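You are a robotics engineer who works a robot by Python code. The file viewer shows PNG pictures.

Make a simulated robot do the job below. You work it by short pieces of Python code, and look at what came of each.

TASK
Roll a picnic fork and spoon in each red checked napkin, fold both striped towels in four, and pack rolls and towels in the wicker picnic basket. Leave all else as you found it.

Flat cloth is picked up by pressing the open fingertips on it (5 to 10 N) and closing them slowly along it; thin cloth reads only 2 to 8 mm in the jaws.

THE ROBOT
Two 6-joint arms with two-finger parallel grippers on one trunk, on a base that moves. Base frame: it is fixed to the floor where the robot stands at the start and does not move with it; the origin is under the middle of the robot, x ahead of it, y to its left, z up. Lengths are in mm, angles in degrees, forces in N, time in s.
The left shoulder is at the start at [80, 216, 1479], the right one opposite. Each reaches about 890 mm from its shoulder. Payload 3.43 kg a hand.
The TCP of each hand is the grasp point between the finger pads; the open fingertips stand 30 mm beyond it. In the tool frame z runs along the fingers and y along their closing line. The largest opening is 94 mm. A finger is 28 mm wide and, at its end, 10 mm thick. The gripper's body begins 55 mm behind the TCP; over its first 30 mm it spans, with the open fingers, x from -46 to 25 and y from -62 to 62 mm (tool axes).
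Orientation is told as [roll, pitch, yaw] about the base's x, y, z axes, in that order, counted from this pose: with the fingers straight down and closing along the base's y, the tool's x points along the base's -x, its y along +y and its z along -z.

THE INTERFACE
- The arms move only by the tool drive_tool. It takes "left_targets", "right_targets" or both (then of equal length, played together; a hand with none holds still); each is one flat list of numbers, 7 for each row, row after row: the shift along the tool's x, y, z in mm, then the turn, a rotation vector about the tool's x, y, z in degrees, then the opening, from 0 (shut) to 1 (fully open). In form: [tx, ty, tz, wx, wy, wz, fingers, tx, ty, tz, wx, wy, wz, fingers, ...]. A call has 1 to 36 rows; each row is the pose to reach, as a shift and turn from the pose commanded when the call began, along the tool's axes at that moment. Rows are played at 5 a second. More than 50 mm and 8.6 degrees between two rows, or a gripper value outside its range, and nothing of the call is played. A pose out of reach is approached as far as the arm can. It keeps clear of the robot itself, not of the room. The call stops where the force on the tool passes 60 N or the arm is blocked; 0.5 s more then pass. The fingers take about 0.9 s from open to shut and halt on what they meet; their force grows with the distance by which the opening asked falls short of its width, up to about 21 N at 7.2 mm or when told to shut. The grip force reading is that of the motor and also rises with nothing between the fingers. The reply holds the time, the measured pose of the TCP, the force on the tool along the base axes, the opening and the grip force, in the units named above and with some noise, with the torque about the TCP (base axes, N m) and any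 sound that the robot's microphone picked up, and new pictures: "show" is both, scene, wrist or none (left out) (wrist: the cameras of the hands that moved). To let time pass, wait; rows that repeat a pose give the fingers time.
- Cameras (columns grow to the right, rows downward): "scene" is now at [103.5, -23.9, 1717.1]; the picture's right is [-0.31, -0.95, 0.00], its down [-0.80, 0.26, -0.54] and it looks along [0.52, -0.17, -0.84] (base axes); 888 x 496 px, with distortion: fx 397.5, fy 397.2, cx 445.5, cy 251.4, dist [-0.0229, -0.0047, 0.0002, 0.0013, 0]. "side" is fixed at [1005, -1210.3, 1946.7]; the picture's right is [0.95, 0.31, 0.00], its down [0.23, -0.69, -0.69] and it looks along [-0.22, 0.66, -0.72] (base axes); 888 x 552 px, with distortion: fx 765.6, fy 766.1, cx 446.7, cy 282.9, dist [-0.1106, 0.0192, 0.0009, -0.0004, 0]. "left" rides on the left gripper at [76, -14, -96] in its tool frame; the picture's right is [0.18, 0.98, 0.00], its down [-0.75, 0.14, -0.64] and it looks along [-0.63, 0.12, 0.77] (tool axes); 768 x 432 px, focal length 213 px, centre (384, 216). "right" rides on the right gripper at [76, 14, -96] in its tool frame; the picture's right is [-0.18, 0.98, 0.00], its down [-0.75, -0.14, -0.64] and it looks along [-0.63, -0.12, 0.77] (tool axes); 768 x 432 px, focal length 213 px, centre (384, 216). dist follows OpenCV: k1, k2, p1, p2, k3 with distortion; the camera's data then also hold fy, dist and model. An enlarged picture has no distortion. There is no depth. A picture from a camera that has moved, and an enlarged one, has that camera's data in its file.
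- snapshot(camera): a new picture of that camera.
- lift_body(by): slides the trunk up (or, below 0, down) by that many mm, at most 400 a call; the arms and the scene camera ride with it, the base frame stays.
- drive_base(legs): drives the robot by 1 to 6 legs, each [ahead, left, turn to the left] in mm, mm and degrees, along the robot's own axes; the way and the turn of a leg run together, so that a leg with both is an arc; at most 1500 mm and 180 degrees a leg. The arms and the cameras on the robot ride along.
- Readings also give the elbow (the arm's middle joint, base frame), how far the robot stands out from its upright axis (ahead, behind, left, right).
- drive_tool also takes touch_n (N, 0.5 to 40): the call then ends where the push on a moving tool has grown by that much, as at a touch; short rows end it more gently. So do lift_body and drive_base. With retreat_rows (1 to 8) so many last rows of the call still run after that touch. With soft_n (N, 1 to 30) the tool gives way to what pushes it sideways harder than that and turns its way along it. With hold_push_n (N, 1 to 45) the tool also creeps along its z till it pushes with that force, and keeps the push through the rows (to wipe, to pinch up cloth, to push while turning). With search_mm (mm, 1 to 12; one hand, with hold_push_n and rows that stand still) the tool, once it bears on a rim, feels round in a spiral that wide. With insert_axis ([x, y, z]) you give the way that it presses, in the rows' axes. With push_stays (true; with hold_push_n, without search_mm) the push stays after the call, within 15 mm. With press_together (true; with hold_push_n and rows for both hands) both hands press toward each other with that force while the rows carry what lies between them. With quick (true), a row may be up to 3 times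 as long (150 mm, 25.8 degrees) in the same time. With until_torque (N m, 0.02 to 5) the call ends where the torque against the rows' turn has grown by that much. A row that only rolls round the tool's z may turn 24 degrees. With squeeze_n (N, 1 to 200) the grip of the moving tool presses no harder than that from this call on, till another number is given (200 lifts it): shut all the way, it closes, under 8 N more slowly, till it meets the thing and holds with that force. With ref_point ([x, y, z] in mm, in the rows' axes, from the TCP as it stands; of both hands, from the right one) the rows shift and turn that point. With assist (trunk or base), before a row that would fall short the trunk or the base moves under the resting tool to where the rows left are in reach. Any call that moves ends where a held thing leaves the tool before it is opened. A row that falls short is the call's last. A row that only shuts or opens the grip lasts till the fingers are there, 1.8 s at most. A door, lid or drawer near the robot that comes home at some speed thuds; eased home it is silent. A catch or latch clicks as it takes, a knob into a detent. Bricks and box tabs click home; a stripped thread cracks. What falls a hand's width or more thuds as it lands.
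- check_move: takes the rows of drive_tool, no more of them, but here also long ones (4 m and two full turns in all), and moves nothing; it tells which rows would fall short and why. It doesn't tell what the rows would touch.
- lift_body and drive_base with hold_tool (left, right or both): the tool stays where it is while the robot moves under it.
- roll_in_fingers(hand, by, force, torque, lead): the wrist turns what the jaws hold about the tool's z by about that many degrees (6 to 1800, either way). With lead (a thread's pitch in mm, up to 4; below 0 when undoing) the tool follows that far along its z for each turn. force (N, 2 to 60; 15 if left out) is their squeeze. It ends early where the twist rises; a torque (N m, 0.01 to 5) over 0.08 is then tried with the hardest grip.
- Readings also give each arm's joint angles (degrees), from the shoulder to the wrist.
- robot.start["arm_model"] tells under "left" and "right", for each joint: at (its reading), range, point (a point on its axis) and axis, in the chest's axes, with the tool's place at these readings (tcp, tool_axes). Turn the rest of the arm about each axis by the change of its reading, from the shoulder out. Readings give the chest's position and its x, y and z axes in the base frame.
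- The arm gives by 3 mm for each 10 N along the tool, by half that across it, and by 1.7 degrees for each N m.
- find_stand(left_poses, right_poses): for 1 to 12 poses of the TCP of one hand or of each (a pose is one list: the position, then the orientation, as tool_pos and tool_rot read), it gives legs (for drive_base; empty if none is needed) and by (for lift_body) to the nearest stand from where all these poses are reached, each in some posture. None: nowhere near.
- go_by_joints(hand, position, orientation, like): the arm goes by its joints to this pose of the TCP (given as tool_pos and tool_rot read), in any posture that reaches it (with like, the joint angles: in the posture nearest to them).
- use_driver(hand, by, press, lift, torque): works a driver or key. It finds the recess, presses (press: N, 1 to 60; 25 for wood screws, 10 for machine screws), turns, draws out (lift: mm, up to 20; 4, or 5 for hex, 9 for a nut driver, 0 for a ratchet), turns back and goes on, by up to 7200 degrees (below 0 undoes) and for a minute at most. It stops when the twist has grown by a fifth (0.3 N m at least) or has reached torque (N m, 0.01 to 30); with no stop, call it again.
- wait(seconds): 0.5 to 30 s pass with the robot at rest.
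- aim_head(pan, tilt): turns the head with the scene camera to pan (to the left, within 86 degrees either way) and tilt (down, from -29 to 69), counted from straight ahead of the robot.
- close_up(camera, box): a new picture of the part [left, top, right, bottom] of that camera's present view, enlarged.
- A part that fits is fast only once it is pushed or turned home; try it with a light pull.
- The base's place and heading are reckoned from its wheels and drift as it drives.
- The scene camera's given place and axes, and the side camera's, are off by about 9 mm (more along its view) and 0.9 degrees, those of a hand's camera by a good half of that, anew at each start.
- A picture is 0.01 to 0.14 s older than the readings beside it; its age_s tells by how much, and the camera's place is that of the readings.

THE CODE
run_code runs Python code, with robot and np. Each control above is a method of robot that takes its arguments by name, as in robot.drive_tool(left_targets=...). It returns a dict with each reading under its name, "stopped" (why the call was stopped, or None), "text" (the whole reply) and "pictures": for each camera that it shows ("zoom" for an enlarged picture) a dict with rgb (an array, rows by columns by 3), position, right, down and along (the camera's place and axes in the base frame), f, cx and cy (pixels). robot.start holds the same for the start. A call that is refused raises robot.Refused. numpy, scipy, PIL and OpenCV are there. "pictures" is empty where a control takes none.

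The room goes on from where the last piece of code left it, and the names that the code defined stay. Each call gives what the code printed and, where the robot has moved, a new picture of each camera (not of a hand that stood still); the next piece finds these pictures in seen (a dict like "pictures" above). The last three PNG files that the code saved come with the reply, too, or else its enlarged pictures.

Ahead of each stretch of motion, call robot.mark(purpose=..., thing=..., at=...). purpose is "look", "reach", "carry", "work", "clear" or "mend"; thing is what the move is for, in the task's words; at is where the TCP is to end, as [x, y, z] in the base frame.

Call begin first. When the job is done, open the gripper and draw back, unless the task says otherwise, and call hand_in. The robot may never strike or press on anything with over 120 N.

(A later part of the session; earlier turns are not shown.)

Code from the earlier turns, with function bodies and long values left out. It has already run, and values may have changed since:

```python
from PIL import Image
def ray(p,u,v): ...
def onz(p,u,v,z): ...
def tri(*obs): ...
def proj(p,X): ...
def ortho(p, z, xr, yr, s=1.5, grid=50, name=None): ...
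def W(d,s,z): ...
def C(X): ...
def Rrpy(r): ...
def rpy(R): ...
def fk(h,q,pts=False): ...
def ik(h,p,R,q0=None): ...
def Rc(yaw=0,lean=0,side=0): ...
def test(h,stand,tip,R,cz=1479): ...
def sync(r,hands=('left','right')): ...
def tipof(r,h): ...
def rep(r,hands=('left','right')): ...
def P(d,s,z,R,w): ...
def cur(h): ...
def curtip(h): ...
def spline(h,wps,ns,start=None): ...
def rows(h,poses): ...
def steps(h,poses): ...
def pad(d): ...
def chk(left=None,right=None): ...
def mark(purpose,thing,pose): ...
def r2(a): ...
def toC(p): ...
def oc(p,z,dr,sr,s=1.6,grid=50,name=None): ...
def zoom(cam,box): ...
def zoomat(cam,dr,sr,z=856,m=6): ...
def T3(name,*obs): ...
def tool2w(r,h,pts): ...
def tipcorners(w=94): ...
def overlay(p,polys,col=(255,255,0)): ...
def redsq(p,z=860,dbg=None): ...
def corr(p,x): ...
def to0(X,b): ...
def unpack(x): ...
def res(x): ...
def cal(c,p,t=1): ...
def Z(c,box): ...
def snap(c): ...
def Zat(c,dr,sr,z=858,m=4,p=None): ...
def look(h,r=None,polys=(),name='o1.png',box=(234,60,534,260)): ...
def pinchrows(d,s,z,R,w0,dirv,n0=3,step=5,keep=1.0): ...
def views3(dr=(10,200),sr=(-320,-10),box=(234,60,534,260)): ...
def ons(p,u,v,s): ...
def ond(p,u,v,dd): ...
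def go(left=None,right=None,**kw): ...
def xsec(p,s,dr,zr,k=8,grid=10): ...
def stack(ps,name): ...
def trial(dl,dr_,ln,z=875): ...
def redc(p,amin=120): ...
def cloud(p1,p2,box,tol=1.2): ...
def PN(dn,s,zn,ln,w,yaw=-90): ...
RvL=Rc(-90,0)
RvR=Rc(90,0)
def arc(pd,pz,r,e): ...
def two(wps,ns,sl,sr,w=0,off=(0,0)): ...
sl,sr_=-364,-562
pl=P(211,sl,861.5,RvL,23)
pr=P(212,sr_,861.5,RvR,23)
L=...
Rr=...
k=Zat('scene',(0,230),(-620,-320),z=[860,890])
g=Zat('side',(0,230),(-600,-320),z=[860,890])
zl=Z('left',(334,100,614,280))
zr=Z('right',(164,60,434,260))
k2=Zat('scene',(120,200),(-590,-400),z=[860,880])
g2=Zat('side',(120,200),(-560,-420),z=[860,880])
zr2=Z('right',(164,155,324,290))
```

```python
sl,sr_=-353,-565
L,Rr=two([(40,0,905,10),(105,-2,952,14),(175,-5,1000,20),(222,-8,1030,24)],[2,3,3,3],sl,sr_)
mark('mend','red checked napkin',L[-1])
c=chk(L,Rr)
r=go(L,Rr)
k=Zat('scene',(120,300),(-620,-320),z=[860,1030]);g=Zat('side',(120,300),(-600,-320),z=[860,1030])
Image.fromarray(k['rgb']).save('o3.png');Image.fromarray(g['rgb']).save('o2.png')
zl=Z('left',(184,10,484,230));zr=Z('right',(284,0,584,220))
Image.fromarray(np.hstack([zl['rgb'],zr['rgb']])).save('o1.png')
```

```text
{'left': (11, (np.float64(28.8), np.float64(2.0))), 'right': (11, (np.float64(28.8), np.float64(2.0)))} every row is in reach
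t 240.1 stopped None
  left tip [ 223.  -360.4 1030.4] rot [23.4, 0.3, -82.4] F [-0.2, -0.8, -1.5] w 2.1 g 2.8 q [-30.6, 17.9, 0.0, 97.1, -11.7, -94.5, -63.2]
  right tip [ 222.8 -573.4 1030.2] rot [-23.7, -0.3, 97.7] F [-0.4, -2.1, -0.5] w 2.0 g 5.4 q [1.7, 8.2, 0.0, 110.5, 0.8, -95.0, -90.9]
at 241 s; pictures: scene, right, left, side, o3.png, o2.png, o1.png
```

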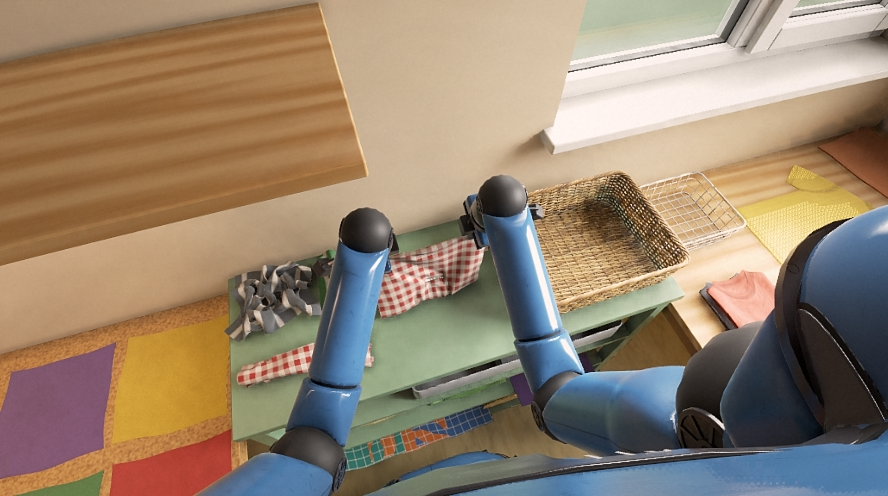

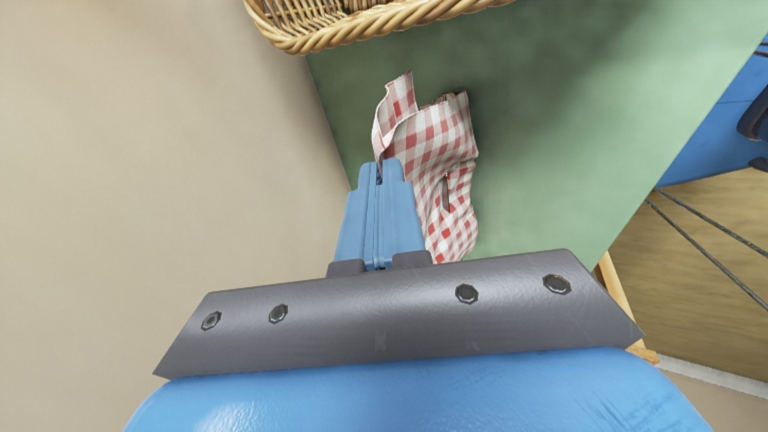

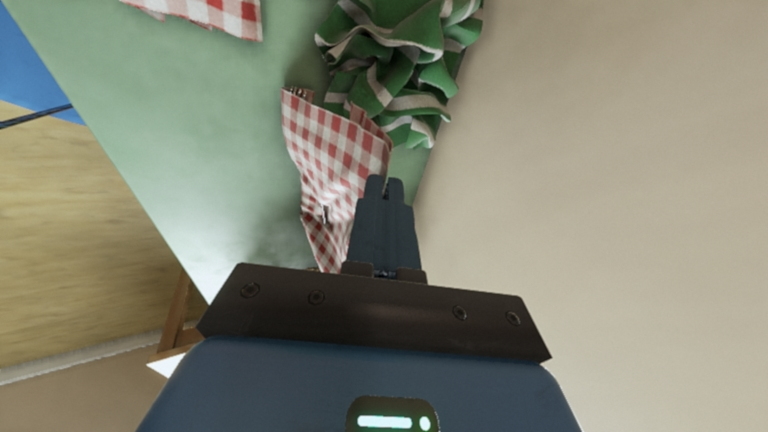

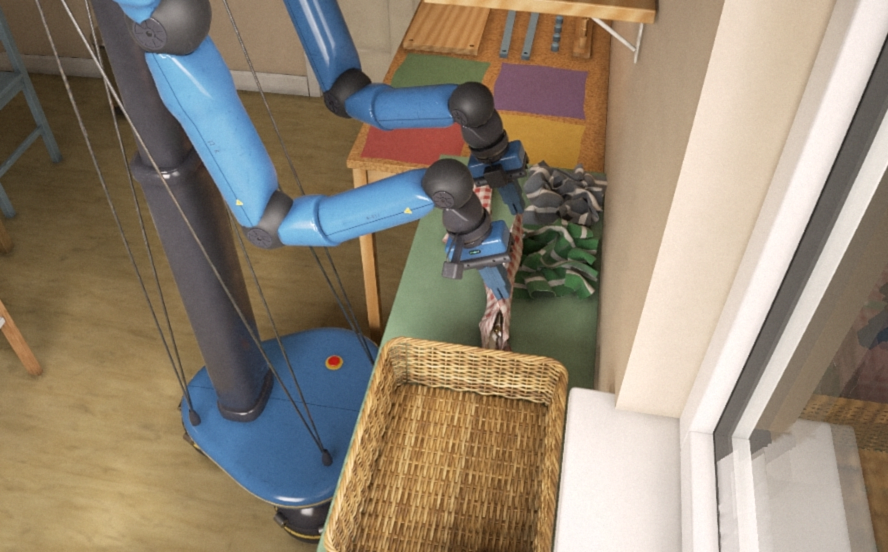

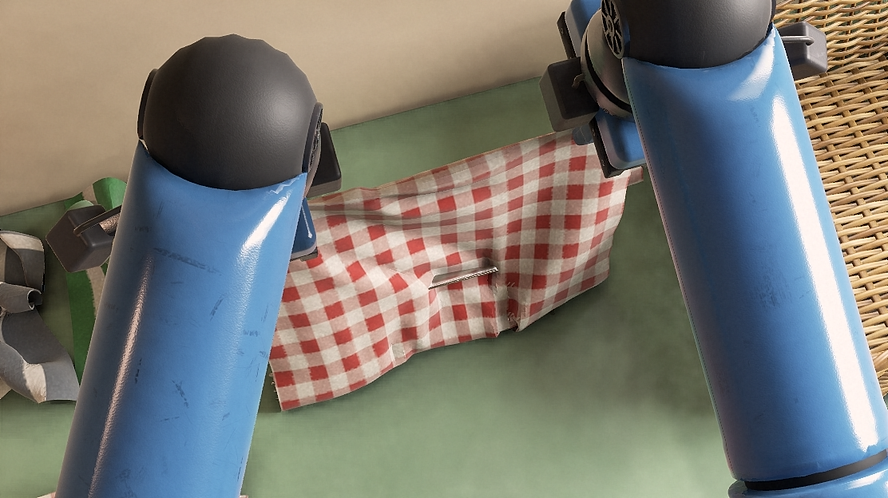

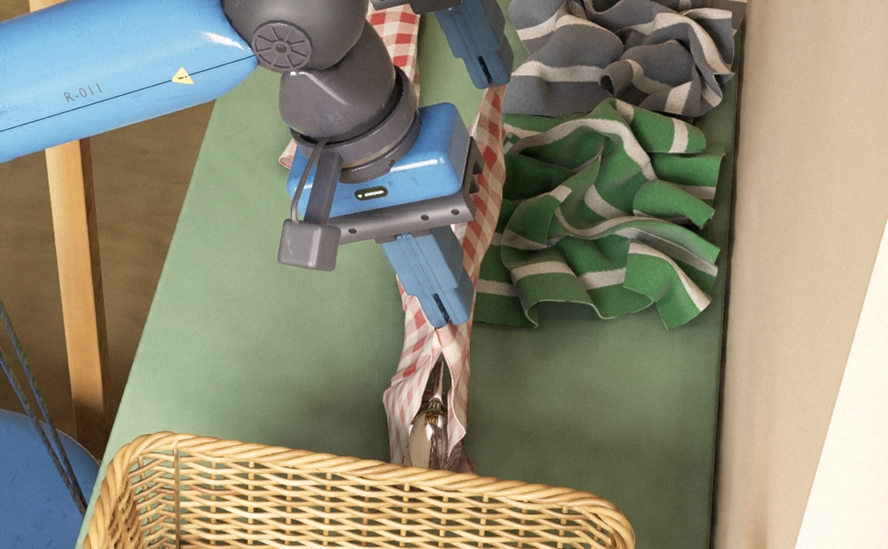

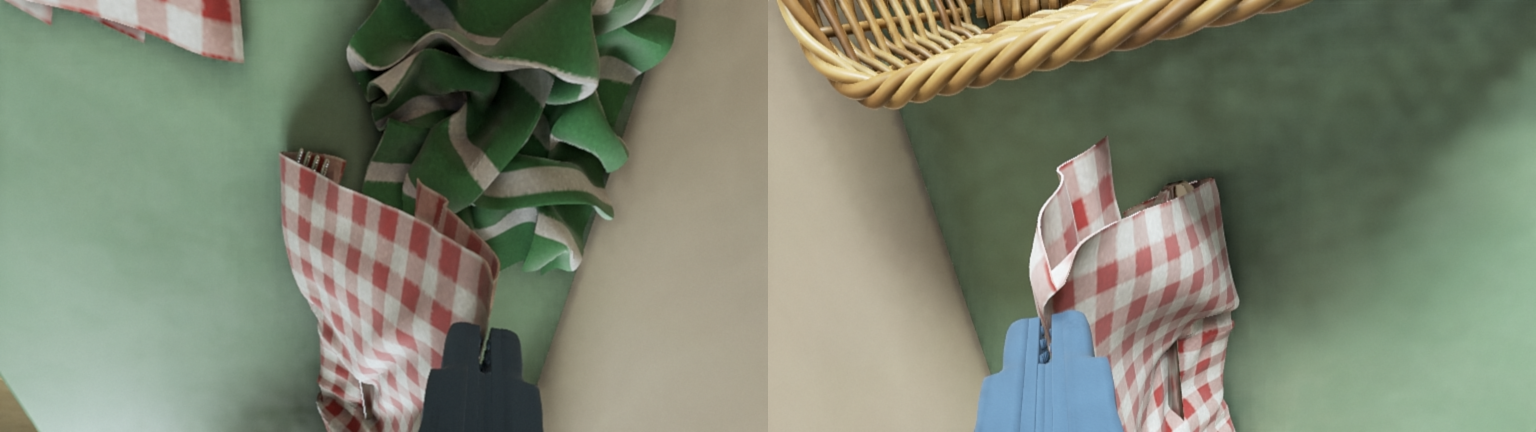

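```python
import inspect
from PIL import Image
a=snap('scene'); b=snap('side'); l=snap('left'); r=snap('right')
Image.fromarray(a['rgb']).save('a.png')
Image.fromarray(np.vstack([l['rgb'],r['rgb']])).save('b.png')
Image.fromarray(b['rgb']).save('c.png')
```

```text
at 241 s; pictures: a.png, b.png, c.png
```

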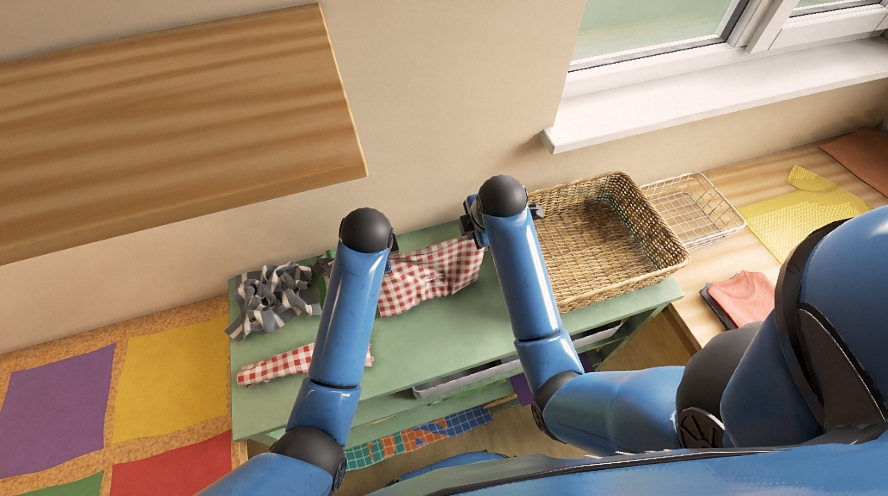

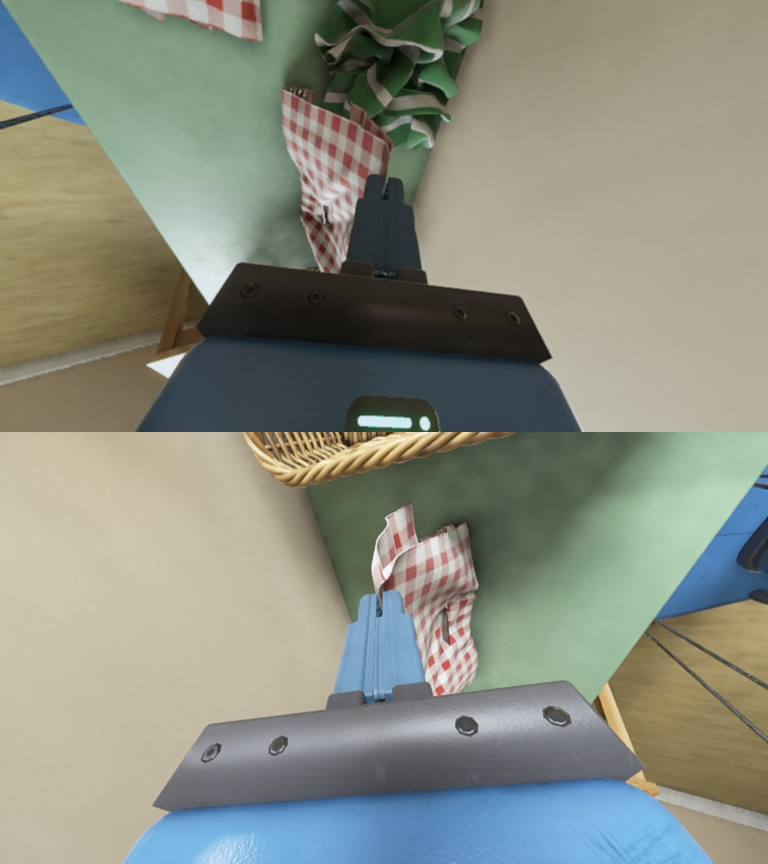

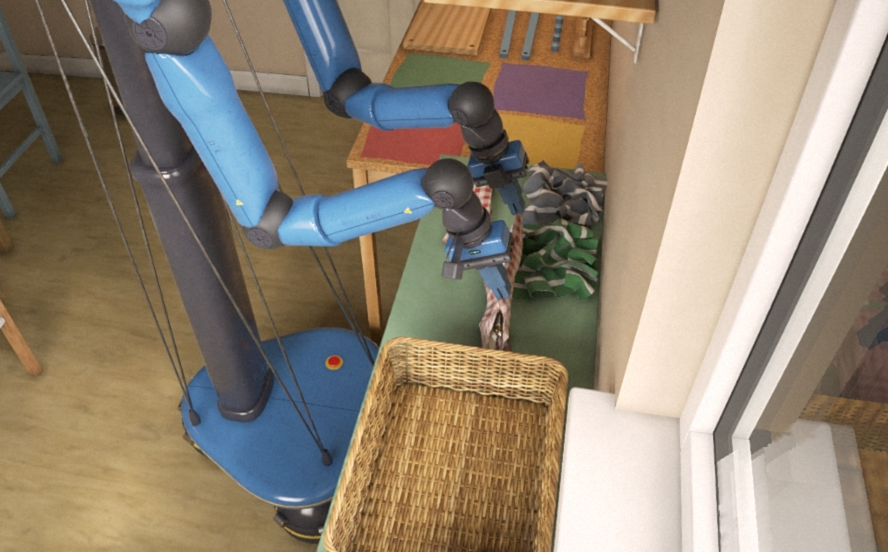

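```python
k=Z('scene',(360,220,510,330)); Image.fromarray(k['rgb']).save('a.png')
g=Z('side',(440,230,570,360)); Image.fromarray(g['rgb']).save('b.png')
zl=Z('left',(250,70,430,280)); zr=Z('right',(340,60,520,270)); 
h=min(zl['rgb'].shape[0],zr['rgb'].shape[0])
Image.fromarray(np.hstack([zl['rgb'][:h],zr['rgb'][:h]])).save('c.png')
```

```text
at 241 s; pictures: a.png, b.png, c.png
```

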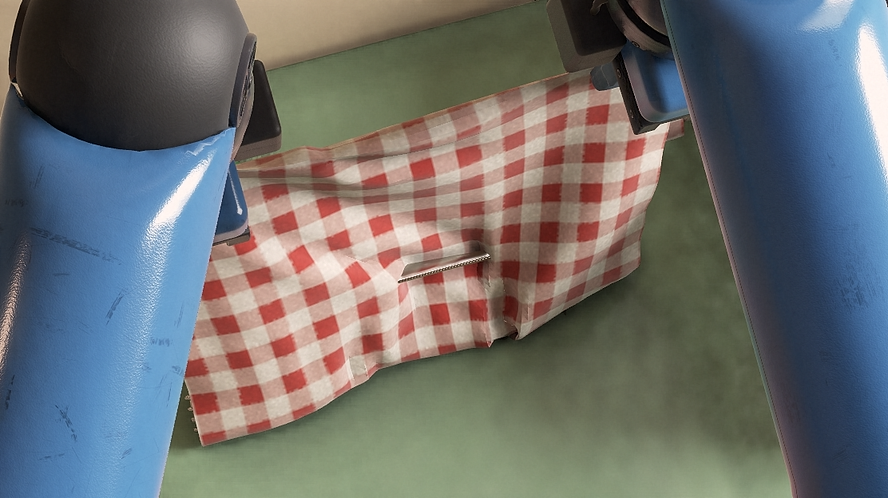

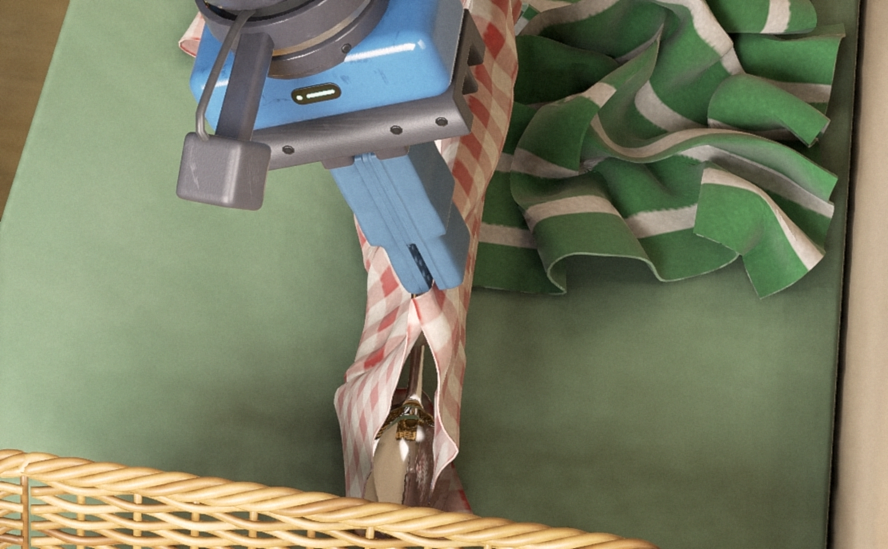

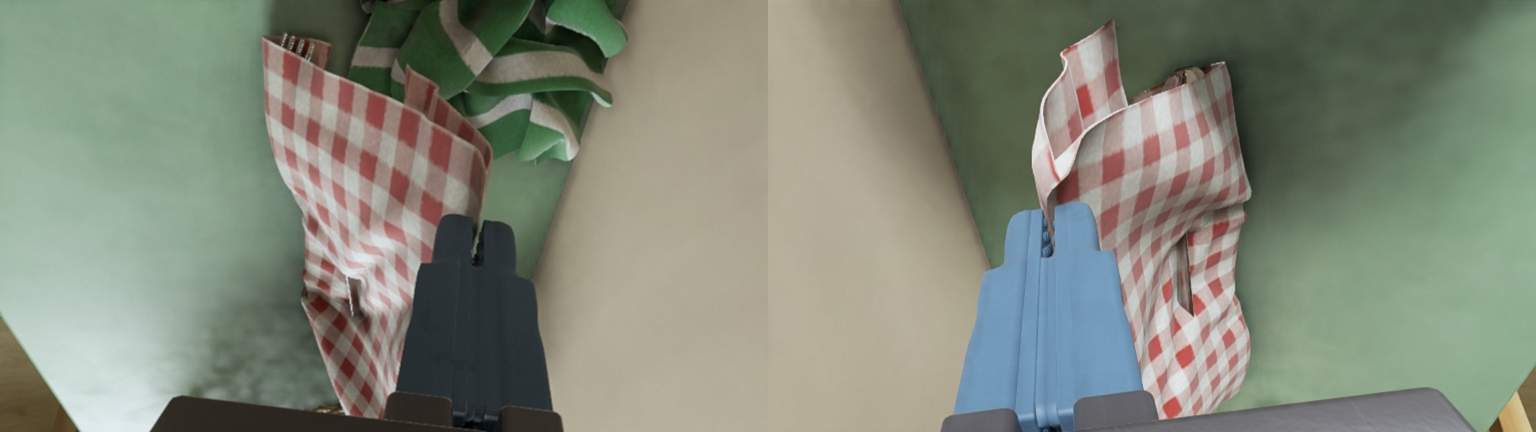

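```python
T3('handle end',(k,400,278),(zl,348,280),(zr,418,314))
T3('handle end LR',(zl,348,280),(zr,418,314))
T3('handle entry',(k,489,257),(zl,356,318),(zr,416,236))
T3('handle entry LR',(zl,356,318),(zr,416,236))
T3('pucker',(k,518,335),(zr,478,203))
T3('pucker2',(k,490,345),(zr,476,222))
T3('right bottom',(k,640,265),(zr,457,63))
T3('left bottom',(k,202,445),(zl,264,38))
T3('spoon neck',(g,412,410),(zr,420,75))
```

```text
handle end [ 203.6 -456.1  919. ] [2.0, 1.1, 2.9]
handle end LR [ 204.4 -456.2  919.9] [1.9, 1.9]
handle entry [ 209.4 -503.9  904.7] [2.6, 1.6, 1.4]
handle entry LR [ 210.4 -502.9  905.7] [0.4, 0.4]
pucker [ 177.7 -509.1  872.5] [3.1, 3.1]
pucker2 [ 178.3 -494.   868.6] [2.8, 2.8]
right bottom [ 194.3 -584.6  875.3] [1.5, 1.5]
left bottom [ 170.3 -338.3  861.6] [0.3, 0.3]
spoon neck [ 207.9 -595.   957.9] [10.9, 10.9]
at 241 s; pictures: none, as the robot has not moved
```

```python
k2=Z('scene',(415,255,475,300)); Image.fromarray(k2['rgb']).save('a.png')
zr2=Z('right',(410,130,510,230)); Image.fromarray(zr2['rgb']).save('b.png')
zl2=Z('left',(280,170,370,260)); Image.fromarray(zl2['rgb']).save('c.png')
```

```text
at 241 s; pictures: a.png, b.png, c.png
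```

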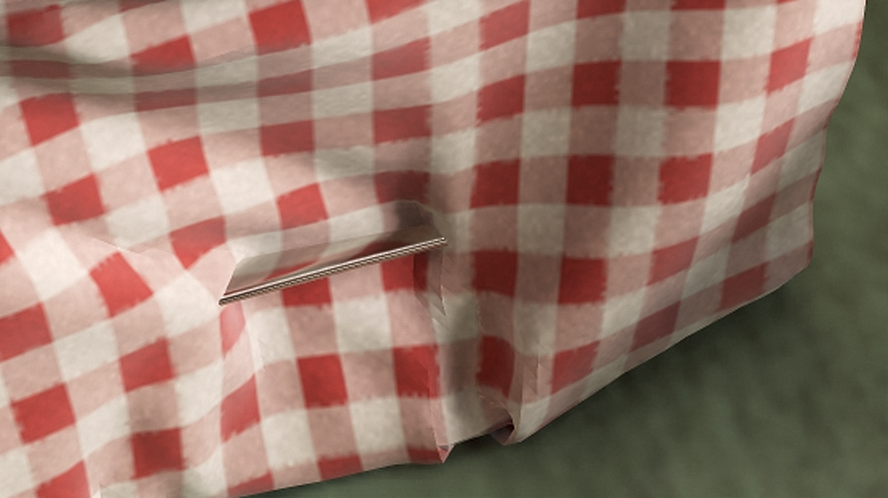

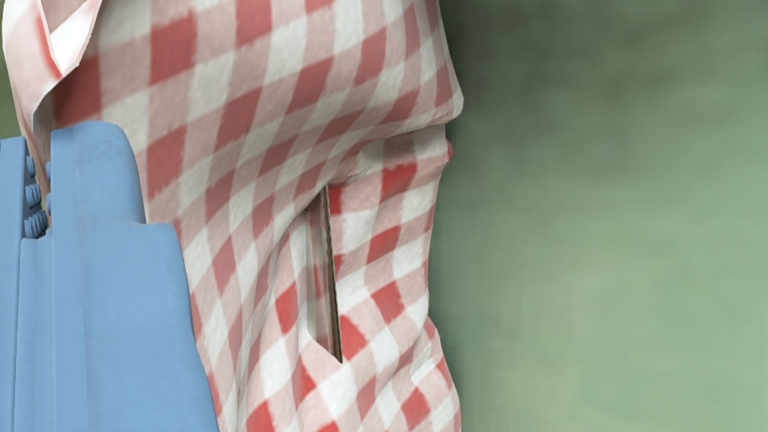

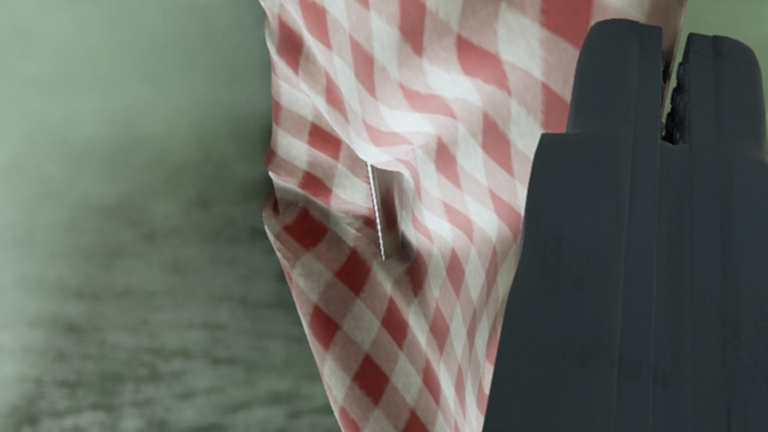

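```python
wps=[(160,2,1031,24),(92,4,1011,24),(40,6,966,24),(8,7,918,24),(-20,7,878,24)]
L,R=two(wps,[3,3,3,3,4],-360,-573)
chk(L,R)
```

```text
{'left': (16, (np.float64(24.8), np.float64(0.0))), 'right': (16, (np.float64(24.8), np.float64(0.0)))} every row is in reach
at 241 s; pictures: scene, side
```

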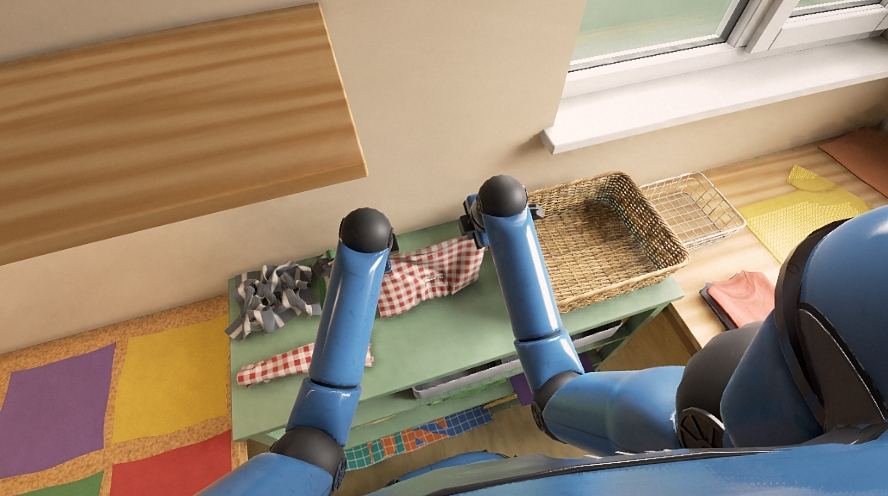

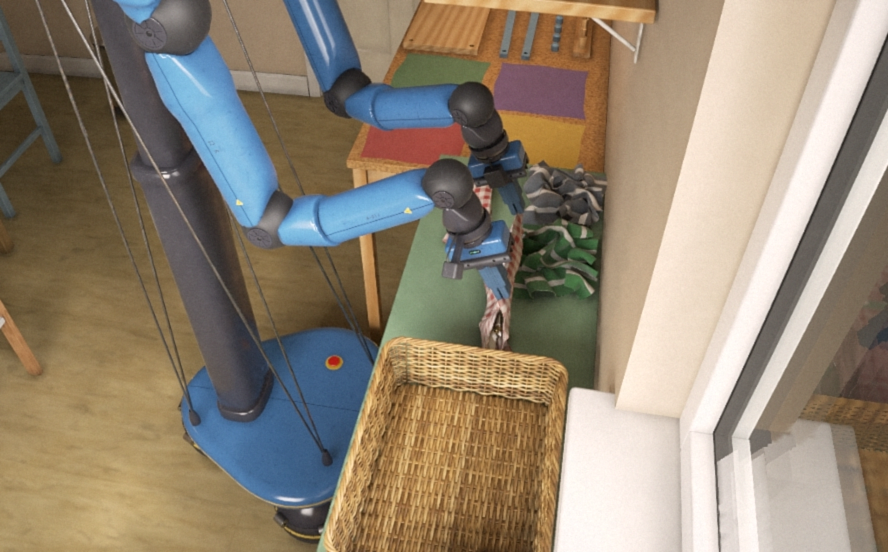

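```python
mark('mend','red checked napkin',L[-1])
r=go(L,R)
zl,zr,g,k=views3((-30,260),(-640,-300),(234,0,634,260))
```

```text
t 244.6 stopped None
  left tip [ -21.2 -351.9  879.9] rot [23.5, -0.1, -82.4] F [0.1, -1.0, -0.7] w 2.1 g 3.1 q [-56.6, -15.0, 0.0, 107.4, -19.6, -79.3, -32.6]
  right tip [ -19.9 -565.5  879. ] rot [-23.8, -0.3, 97.7] F [-0.1, -1.0, -0.3] w 2.0 g 5.7 q [0.7, -33.9, 0.0, 119.1, 0.4, -61.4, -90.2]
at 245 s; pictures: scene, right, left, side, o1.png, o2.png, o3.png
```

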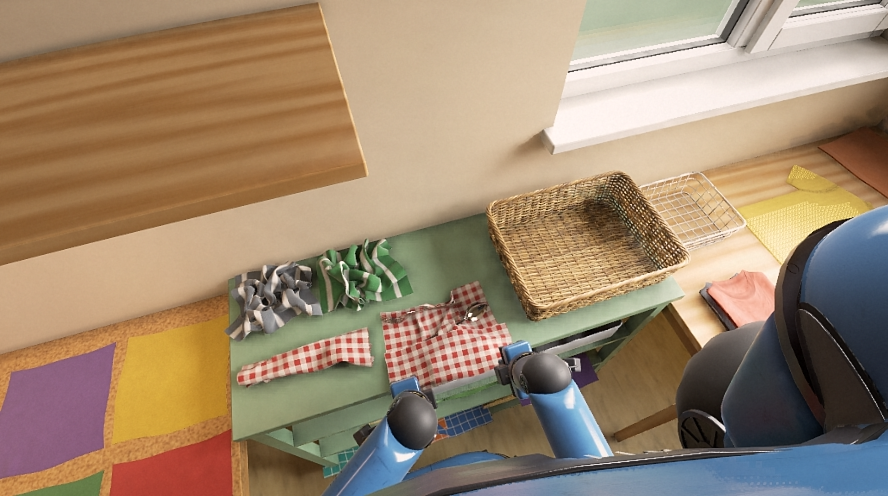

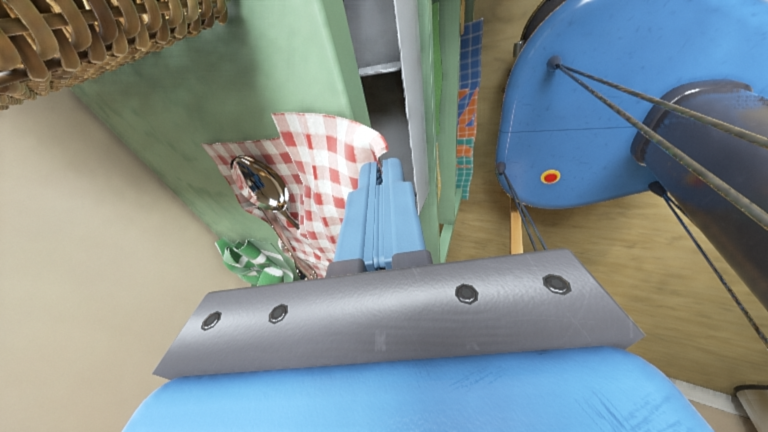

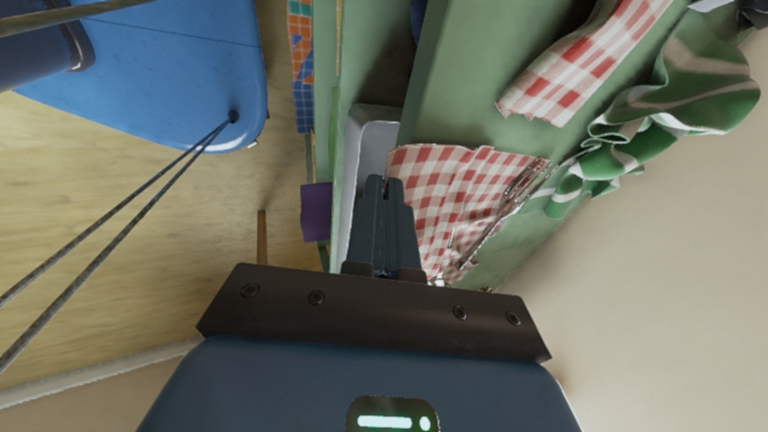

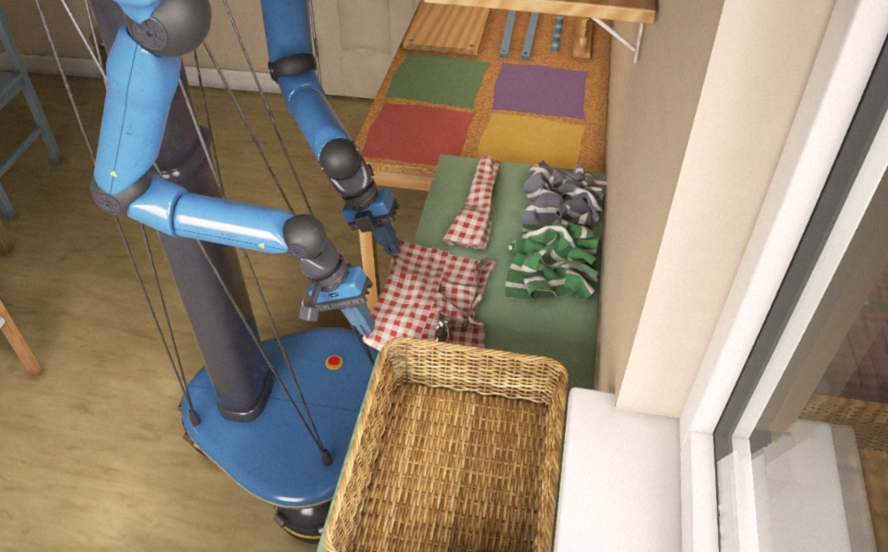

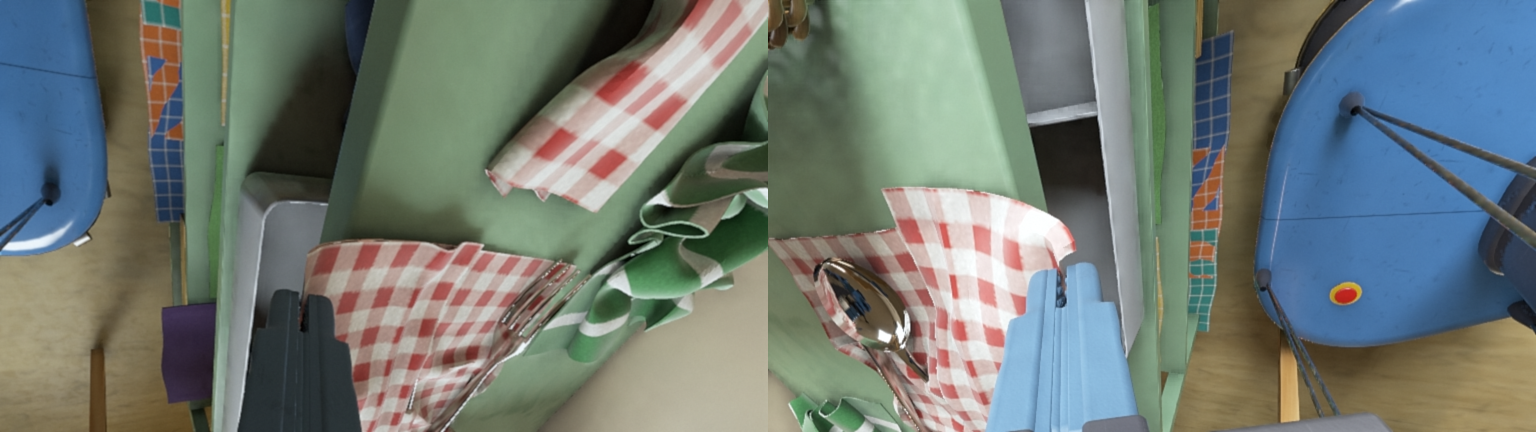

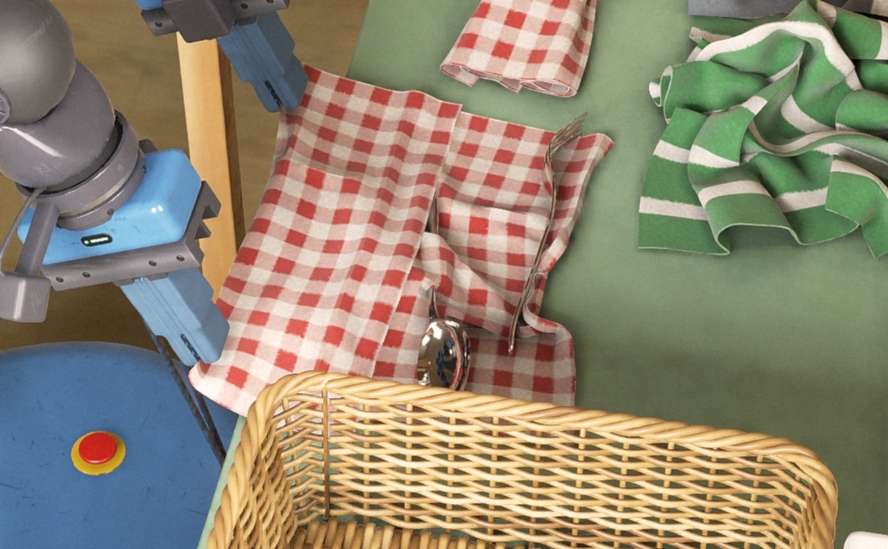

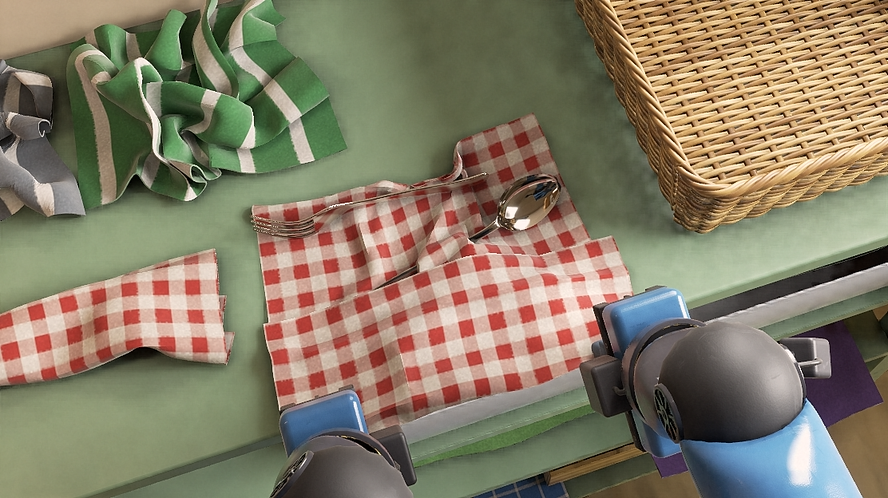

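```python
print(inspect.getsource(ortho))
k=Zat('scene',(0,240),(-630,-310),z=[860,880])
m=oc(k,864,(-20,250),(-640,-300),2.6,20)
print(type(m))
(m if isinstance(m,Image.Image) else Image.fromarray(m)).save('a.png')
k3=Z('scene',(400,285,500,345)); Image.fromarray(k3['rgb']).save('b.png')
g3=Z('side',(415,245,505,345)); Image.fromarray(g3['rgb']).save('c.png')
```

```text
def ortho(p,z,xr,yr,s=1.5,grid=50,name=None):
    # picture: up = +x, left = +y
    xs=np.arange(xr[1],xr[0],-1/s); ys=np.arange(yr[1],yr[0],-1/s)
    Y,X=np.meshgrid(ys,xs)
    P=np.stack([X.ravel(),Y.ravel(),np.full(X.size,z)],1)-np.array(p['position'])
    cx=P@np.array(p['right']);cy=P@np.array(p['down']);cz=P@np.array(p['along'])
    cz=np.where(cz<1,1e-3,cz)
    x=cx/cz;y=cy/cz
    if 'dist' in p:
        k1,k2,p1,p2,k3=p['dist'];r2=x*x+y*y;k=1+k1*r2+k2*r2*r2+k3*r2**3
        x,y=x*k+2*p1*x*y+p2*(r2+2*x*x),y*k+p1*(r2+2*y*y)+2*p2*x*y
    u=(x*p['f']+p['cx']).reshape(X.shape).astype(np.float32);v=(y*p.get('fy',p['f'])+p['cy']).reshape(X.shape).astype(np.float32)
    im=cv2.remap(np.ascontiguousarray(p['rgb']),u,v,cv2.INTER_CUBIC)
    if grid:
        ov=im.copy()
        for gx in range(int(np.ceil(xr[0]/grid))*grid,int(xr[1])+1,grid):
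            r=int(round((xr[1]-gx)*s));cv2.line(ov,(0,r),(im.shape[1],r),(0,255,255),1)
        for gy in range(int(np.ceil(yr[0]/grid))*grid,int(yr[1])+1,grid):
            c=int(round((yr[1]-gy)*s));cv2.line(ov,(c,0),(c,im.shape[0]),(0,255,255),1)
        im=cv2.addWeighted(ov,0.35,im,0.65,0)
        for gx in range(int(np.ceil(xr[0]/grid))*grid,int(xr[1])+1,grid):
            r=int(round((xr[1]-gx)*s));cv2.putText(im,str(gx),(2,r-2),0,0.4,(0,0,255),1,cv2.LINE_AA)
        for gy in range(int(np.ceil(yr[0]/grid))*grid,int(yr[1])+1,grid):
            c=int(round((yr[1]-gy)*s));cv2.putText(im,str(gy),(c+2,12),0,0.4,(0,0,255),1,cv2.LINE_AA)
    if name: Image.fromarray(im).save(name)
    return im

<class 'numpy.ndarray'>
at 245 s; pictures: a.png, b.png, c.png
```

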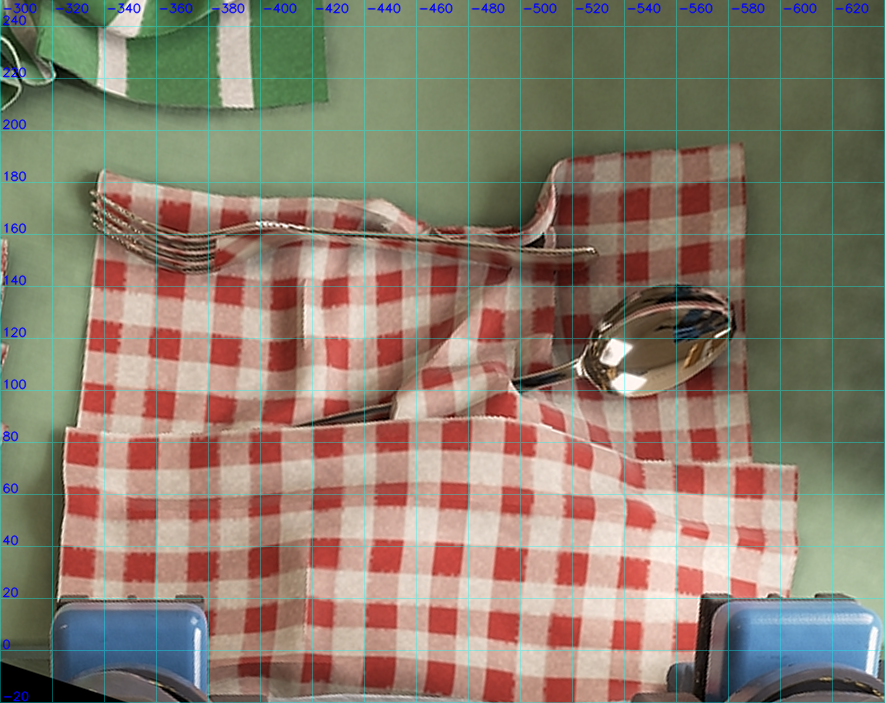

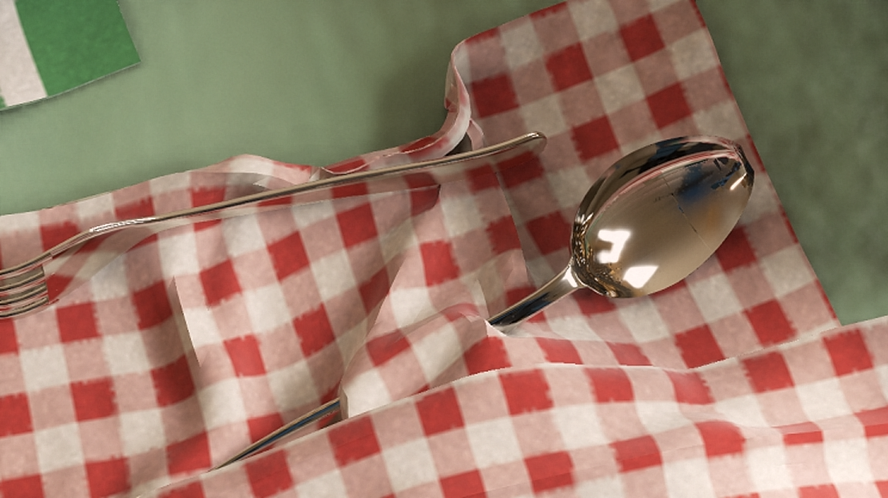

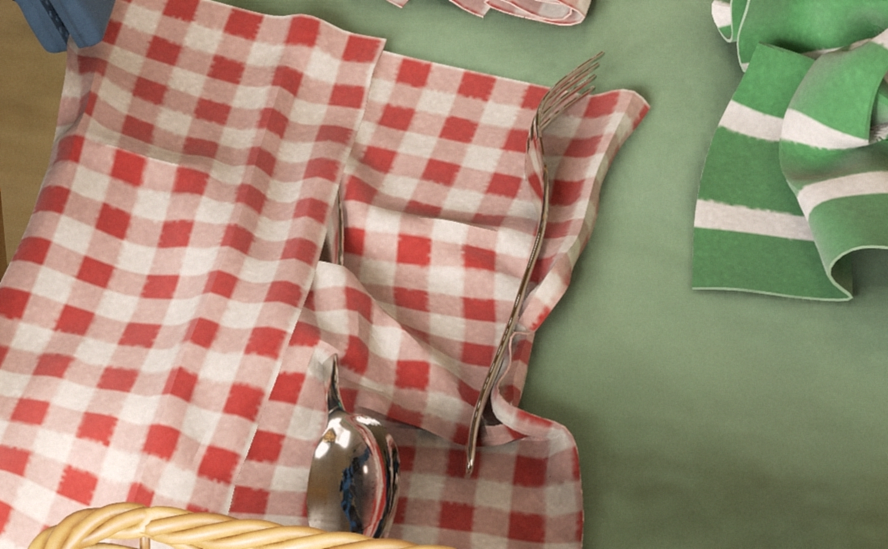

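```python
k4=Z('scene',(378,295,438,335)); Image.fromarray(k4['rgb']).save('a.png')
g4=Z('side',(455,250,505,300)); Image.fromarray(g4['rgb']).save('b.png')
zl4=Z('left',(470,135,590,245)); zr4=Z('right',(205,135,325,245))
Image.fromarray(np.hstack([zl4['rgb'],zr4['rgb']])).save('c.png'); print(zl4['rgb'].shape)
```

```text
(432, 768, 3)
at 245 s; pictures: a.png, b.png, c.png
```

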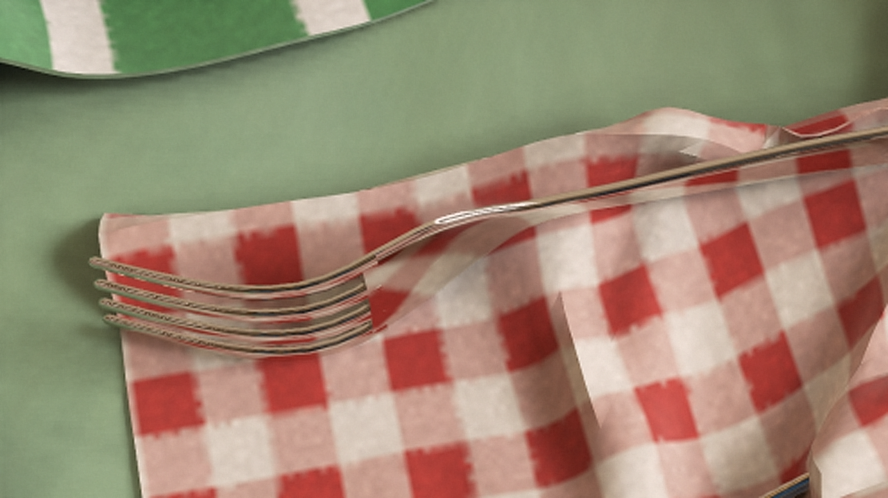

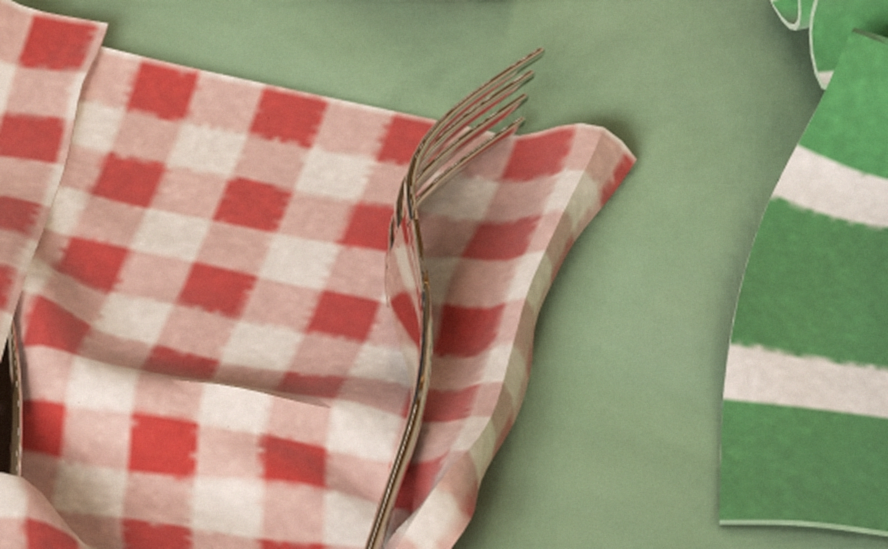

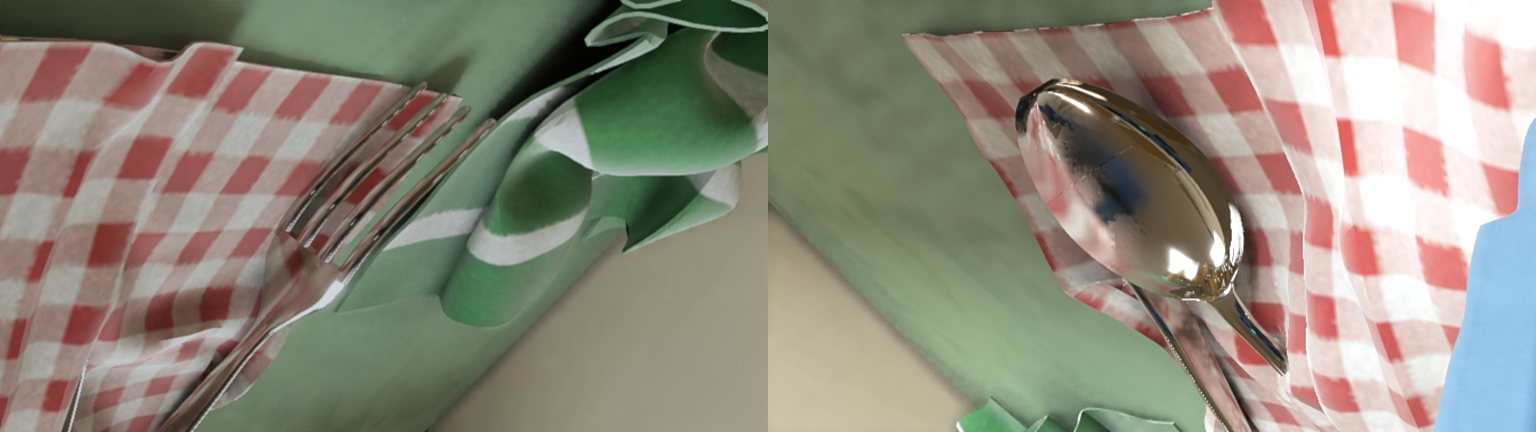

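```python
T3('tine top',(k4,92,262),(g4,541,51),(zl4,494,121))
T3('tine bottom',(k4,106,320),(g4,522,120),(zl4,425,84))
T3('root top',(k4,375,262),(g4,413,215),(zl4,343,277))
T3('neck top',(k4,480,212),(g4,426,290))
T3('fork handle end',(k3,543,137),(g3,470,472))
T3('bowl tip',(k3,745,152),(zr4,268,90))
T3('bowl root',(k3,577,272),(zr4,456,290),(g3,338,412))
T3('strip R',(k3,495,330),(zr4,514,372),(g3,334,358))
T3('strip L',(k3,340,405),(g3,335,263))
T3('corner R',(k,535,115),(zr4,135,35))
T3('corner L',(k4,105,214),(g4,635,160),(zl4,460,97))
```

```text
tine top [ 169.  -335.4  880.5] [1.3, 0.5, 1.2]
tine bottom [ 166.  -334.6  861.5] [1.4, 0.6, 1.2]
root top [ 152.5 -384.1  881.9] [1.9, 0.9, 1.1]
neck top [ 156.4 -405.2  883.8] [2.6, 2.6]
fork handle end [ 152.2 -529.3  864.8] [0.6, 0.6]
bowl tip [ 123.5 -578.8  877.2] [1.0, 1.0]
bowl root [ 105.1 -521.7  876. ] [1.2, 1.1, 1.4]
strip R [  98.  -495.6  876. ] [2.2, 1.5, 1.9]
strip L [  90.6 -449.3  871.7] [0.9, 0.9]
corner R [ 191.4 -576.1  857.7] [10.3, 10.3]
corner L [ 187.8 -339.3  860.3] [1.5, 0.9, 1.8]
at 245 s; pictures: none, as the robot has not moved
```

```python
RL14=Rc(-76,0);RR14=Rc(104,0)
L=spline('left',[P(-21,-353,880,Rc(-90,24),16),P(-14,-356,912,Rc(-89,21),22),P(70,-400,925,Rc(-81,8),8),P(124,-432,892,RL14,0),P(124,-432,868,RL14,0)],[2,2,3,3,2])
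R=spline('right',[P(-20,-566,879,Rc(90,24),16),P(-14,-565,912,Rc(91,21),30),P(66,-556,930,Rc(99,8),48),P(113,-550,905,RR14,56),P(114,-550,890,RR14,56)],[2,2,3,3,2])
chk(L,R)
mark('mend','picnic spoon',R[-1])
r=go(L,R)
zl,zr,g,k=views3((-30,260),(-640,-300),(234,40,534,260))
```

```text
{'left': (12, (np.float64(40.9), np.float64(5.1))), 'right': (12, (np.float64(36.1), np.float64(5.1)))} every row is in reach
t 247.7 stopped None
  left tip [ 123.  -431.   869.1] rot [-0.6, -0.1, -68.2] F [0.5, -0.5, -0.7] w 0.0 g 15.2 q [-37.9, 21.9, 0.0, 65.3, 0.5, -87.5, -38.6]
  right tip [ 114.3 -550.4  890.4] rot [0.1, -0.1, 111.7] F [-1.0, -0.2, -0.3] w 55.9 g 0.1 q [-1.9, 2.3, 0.0, 95.6, 0.0, -98.1, -101.5]
at 248 s; pictures: scene, right, left, side, o1.png, o2.png, o3.png
```

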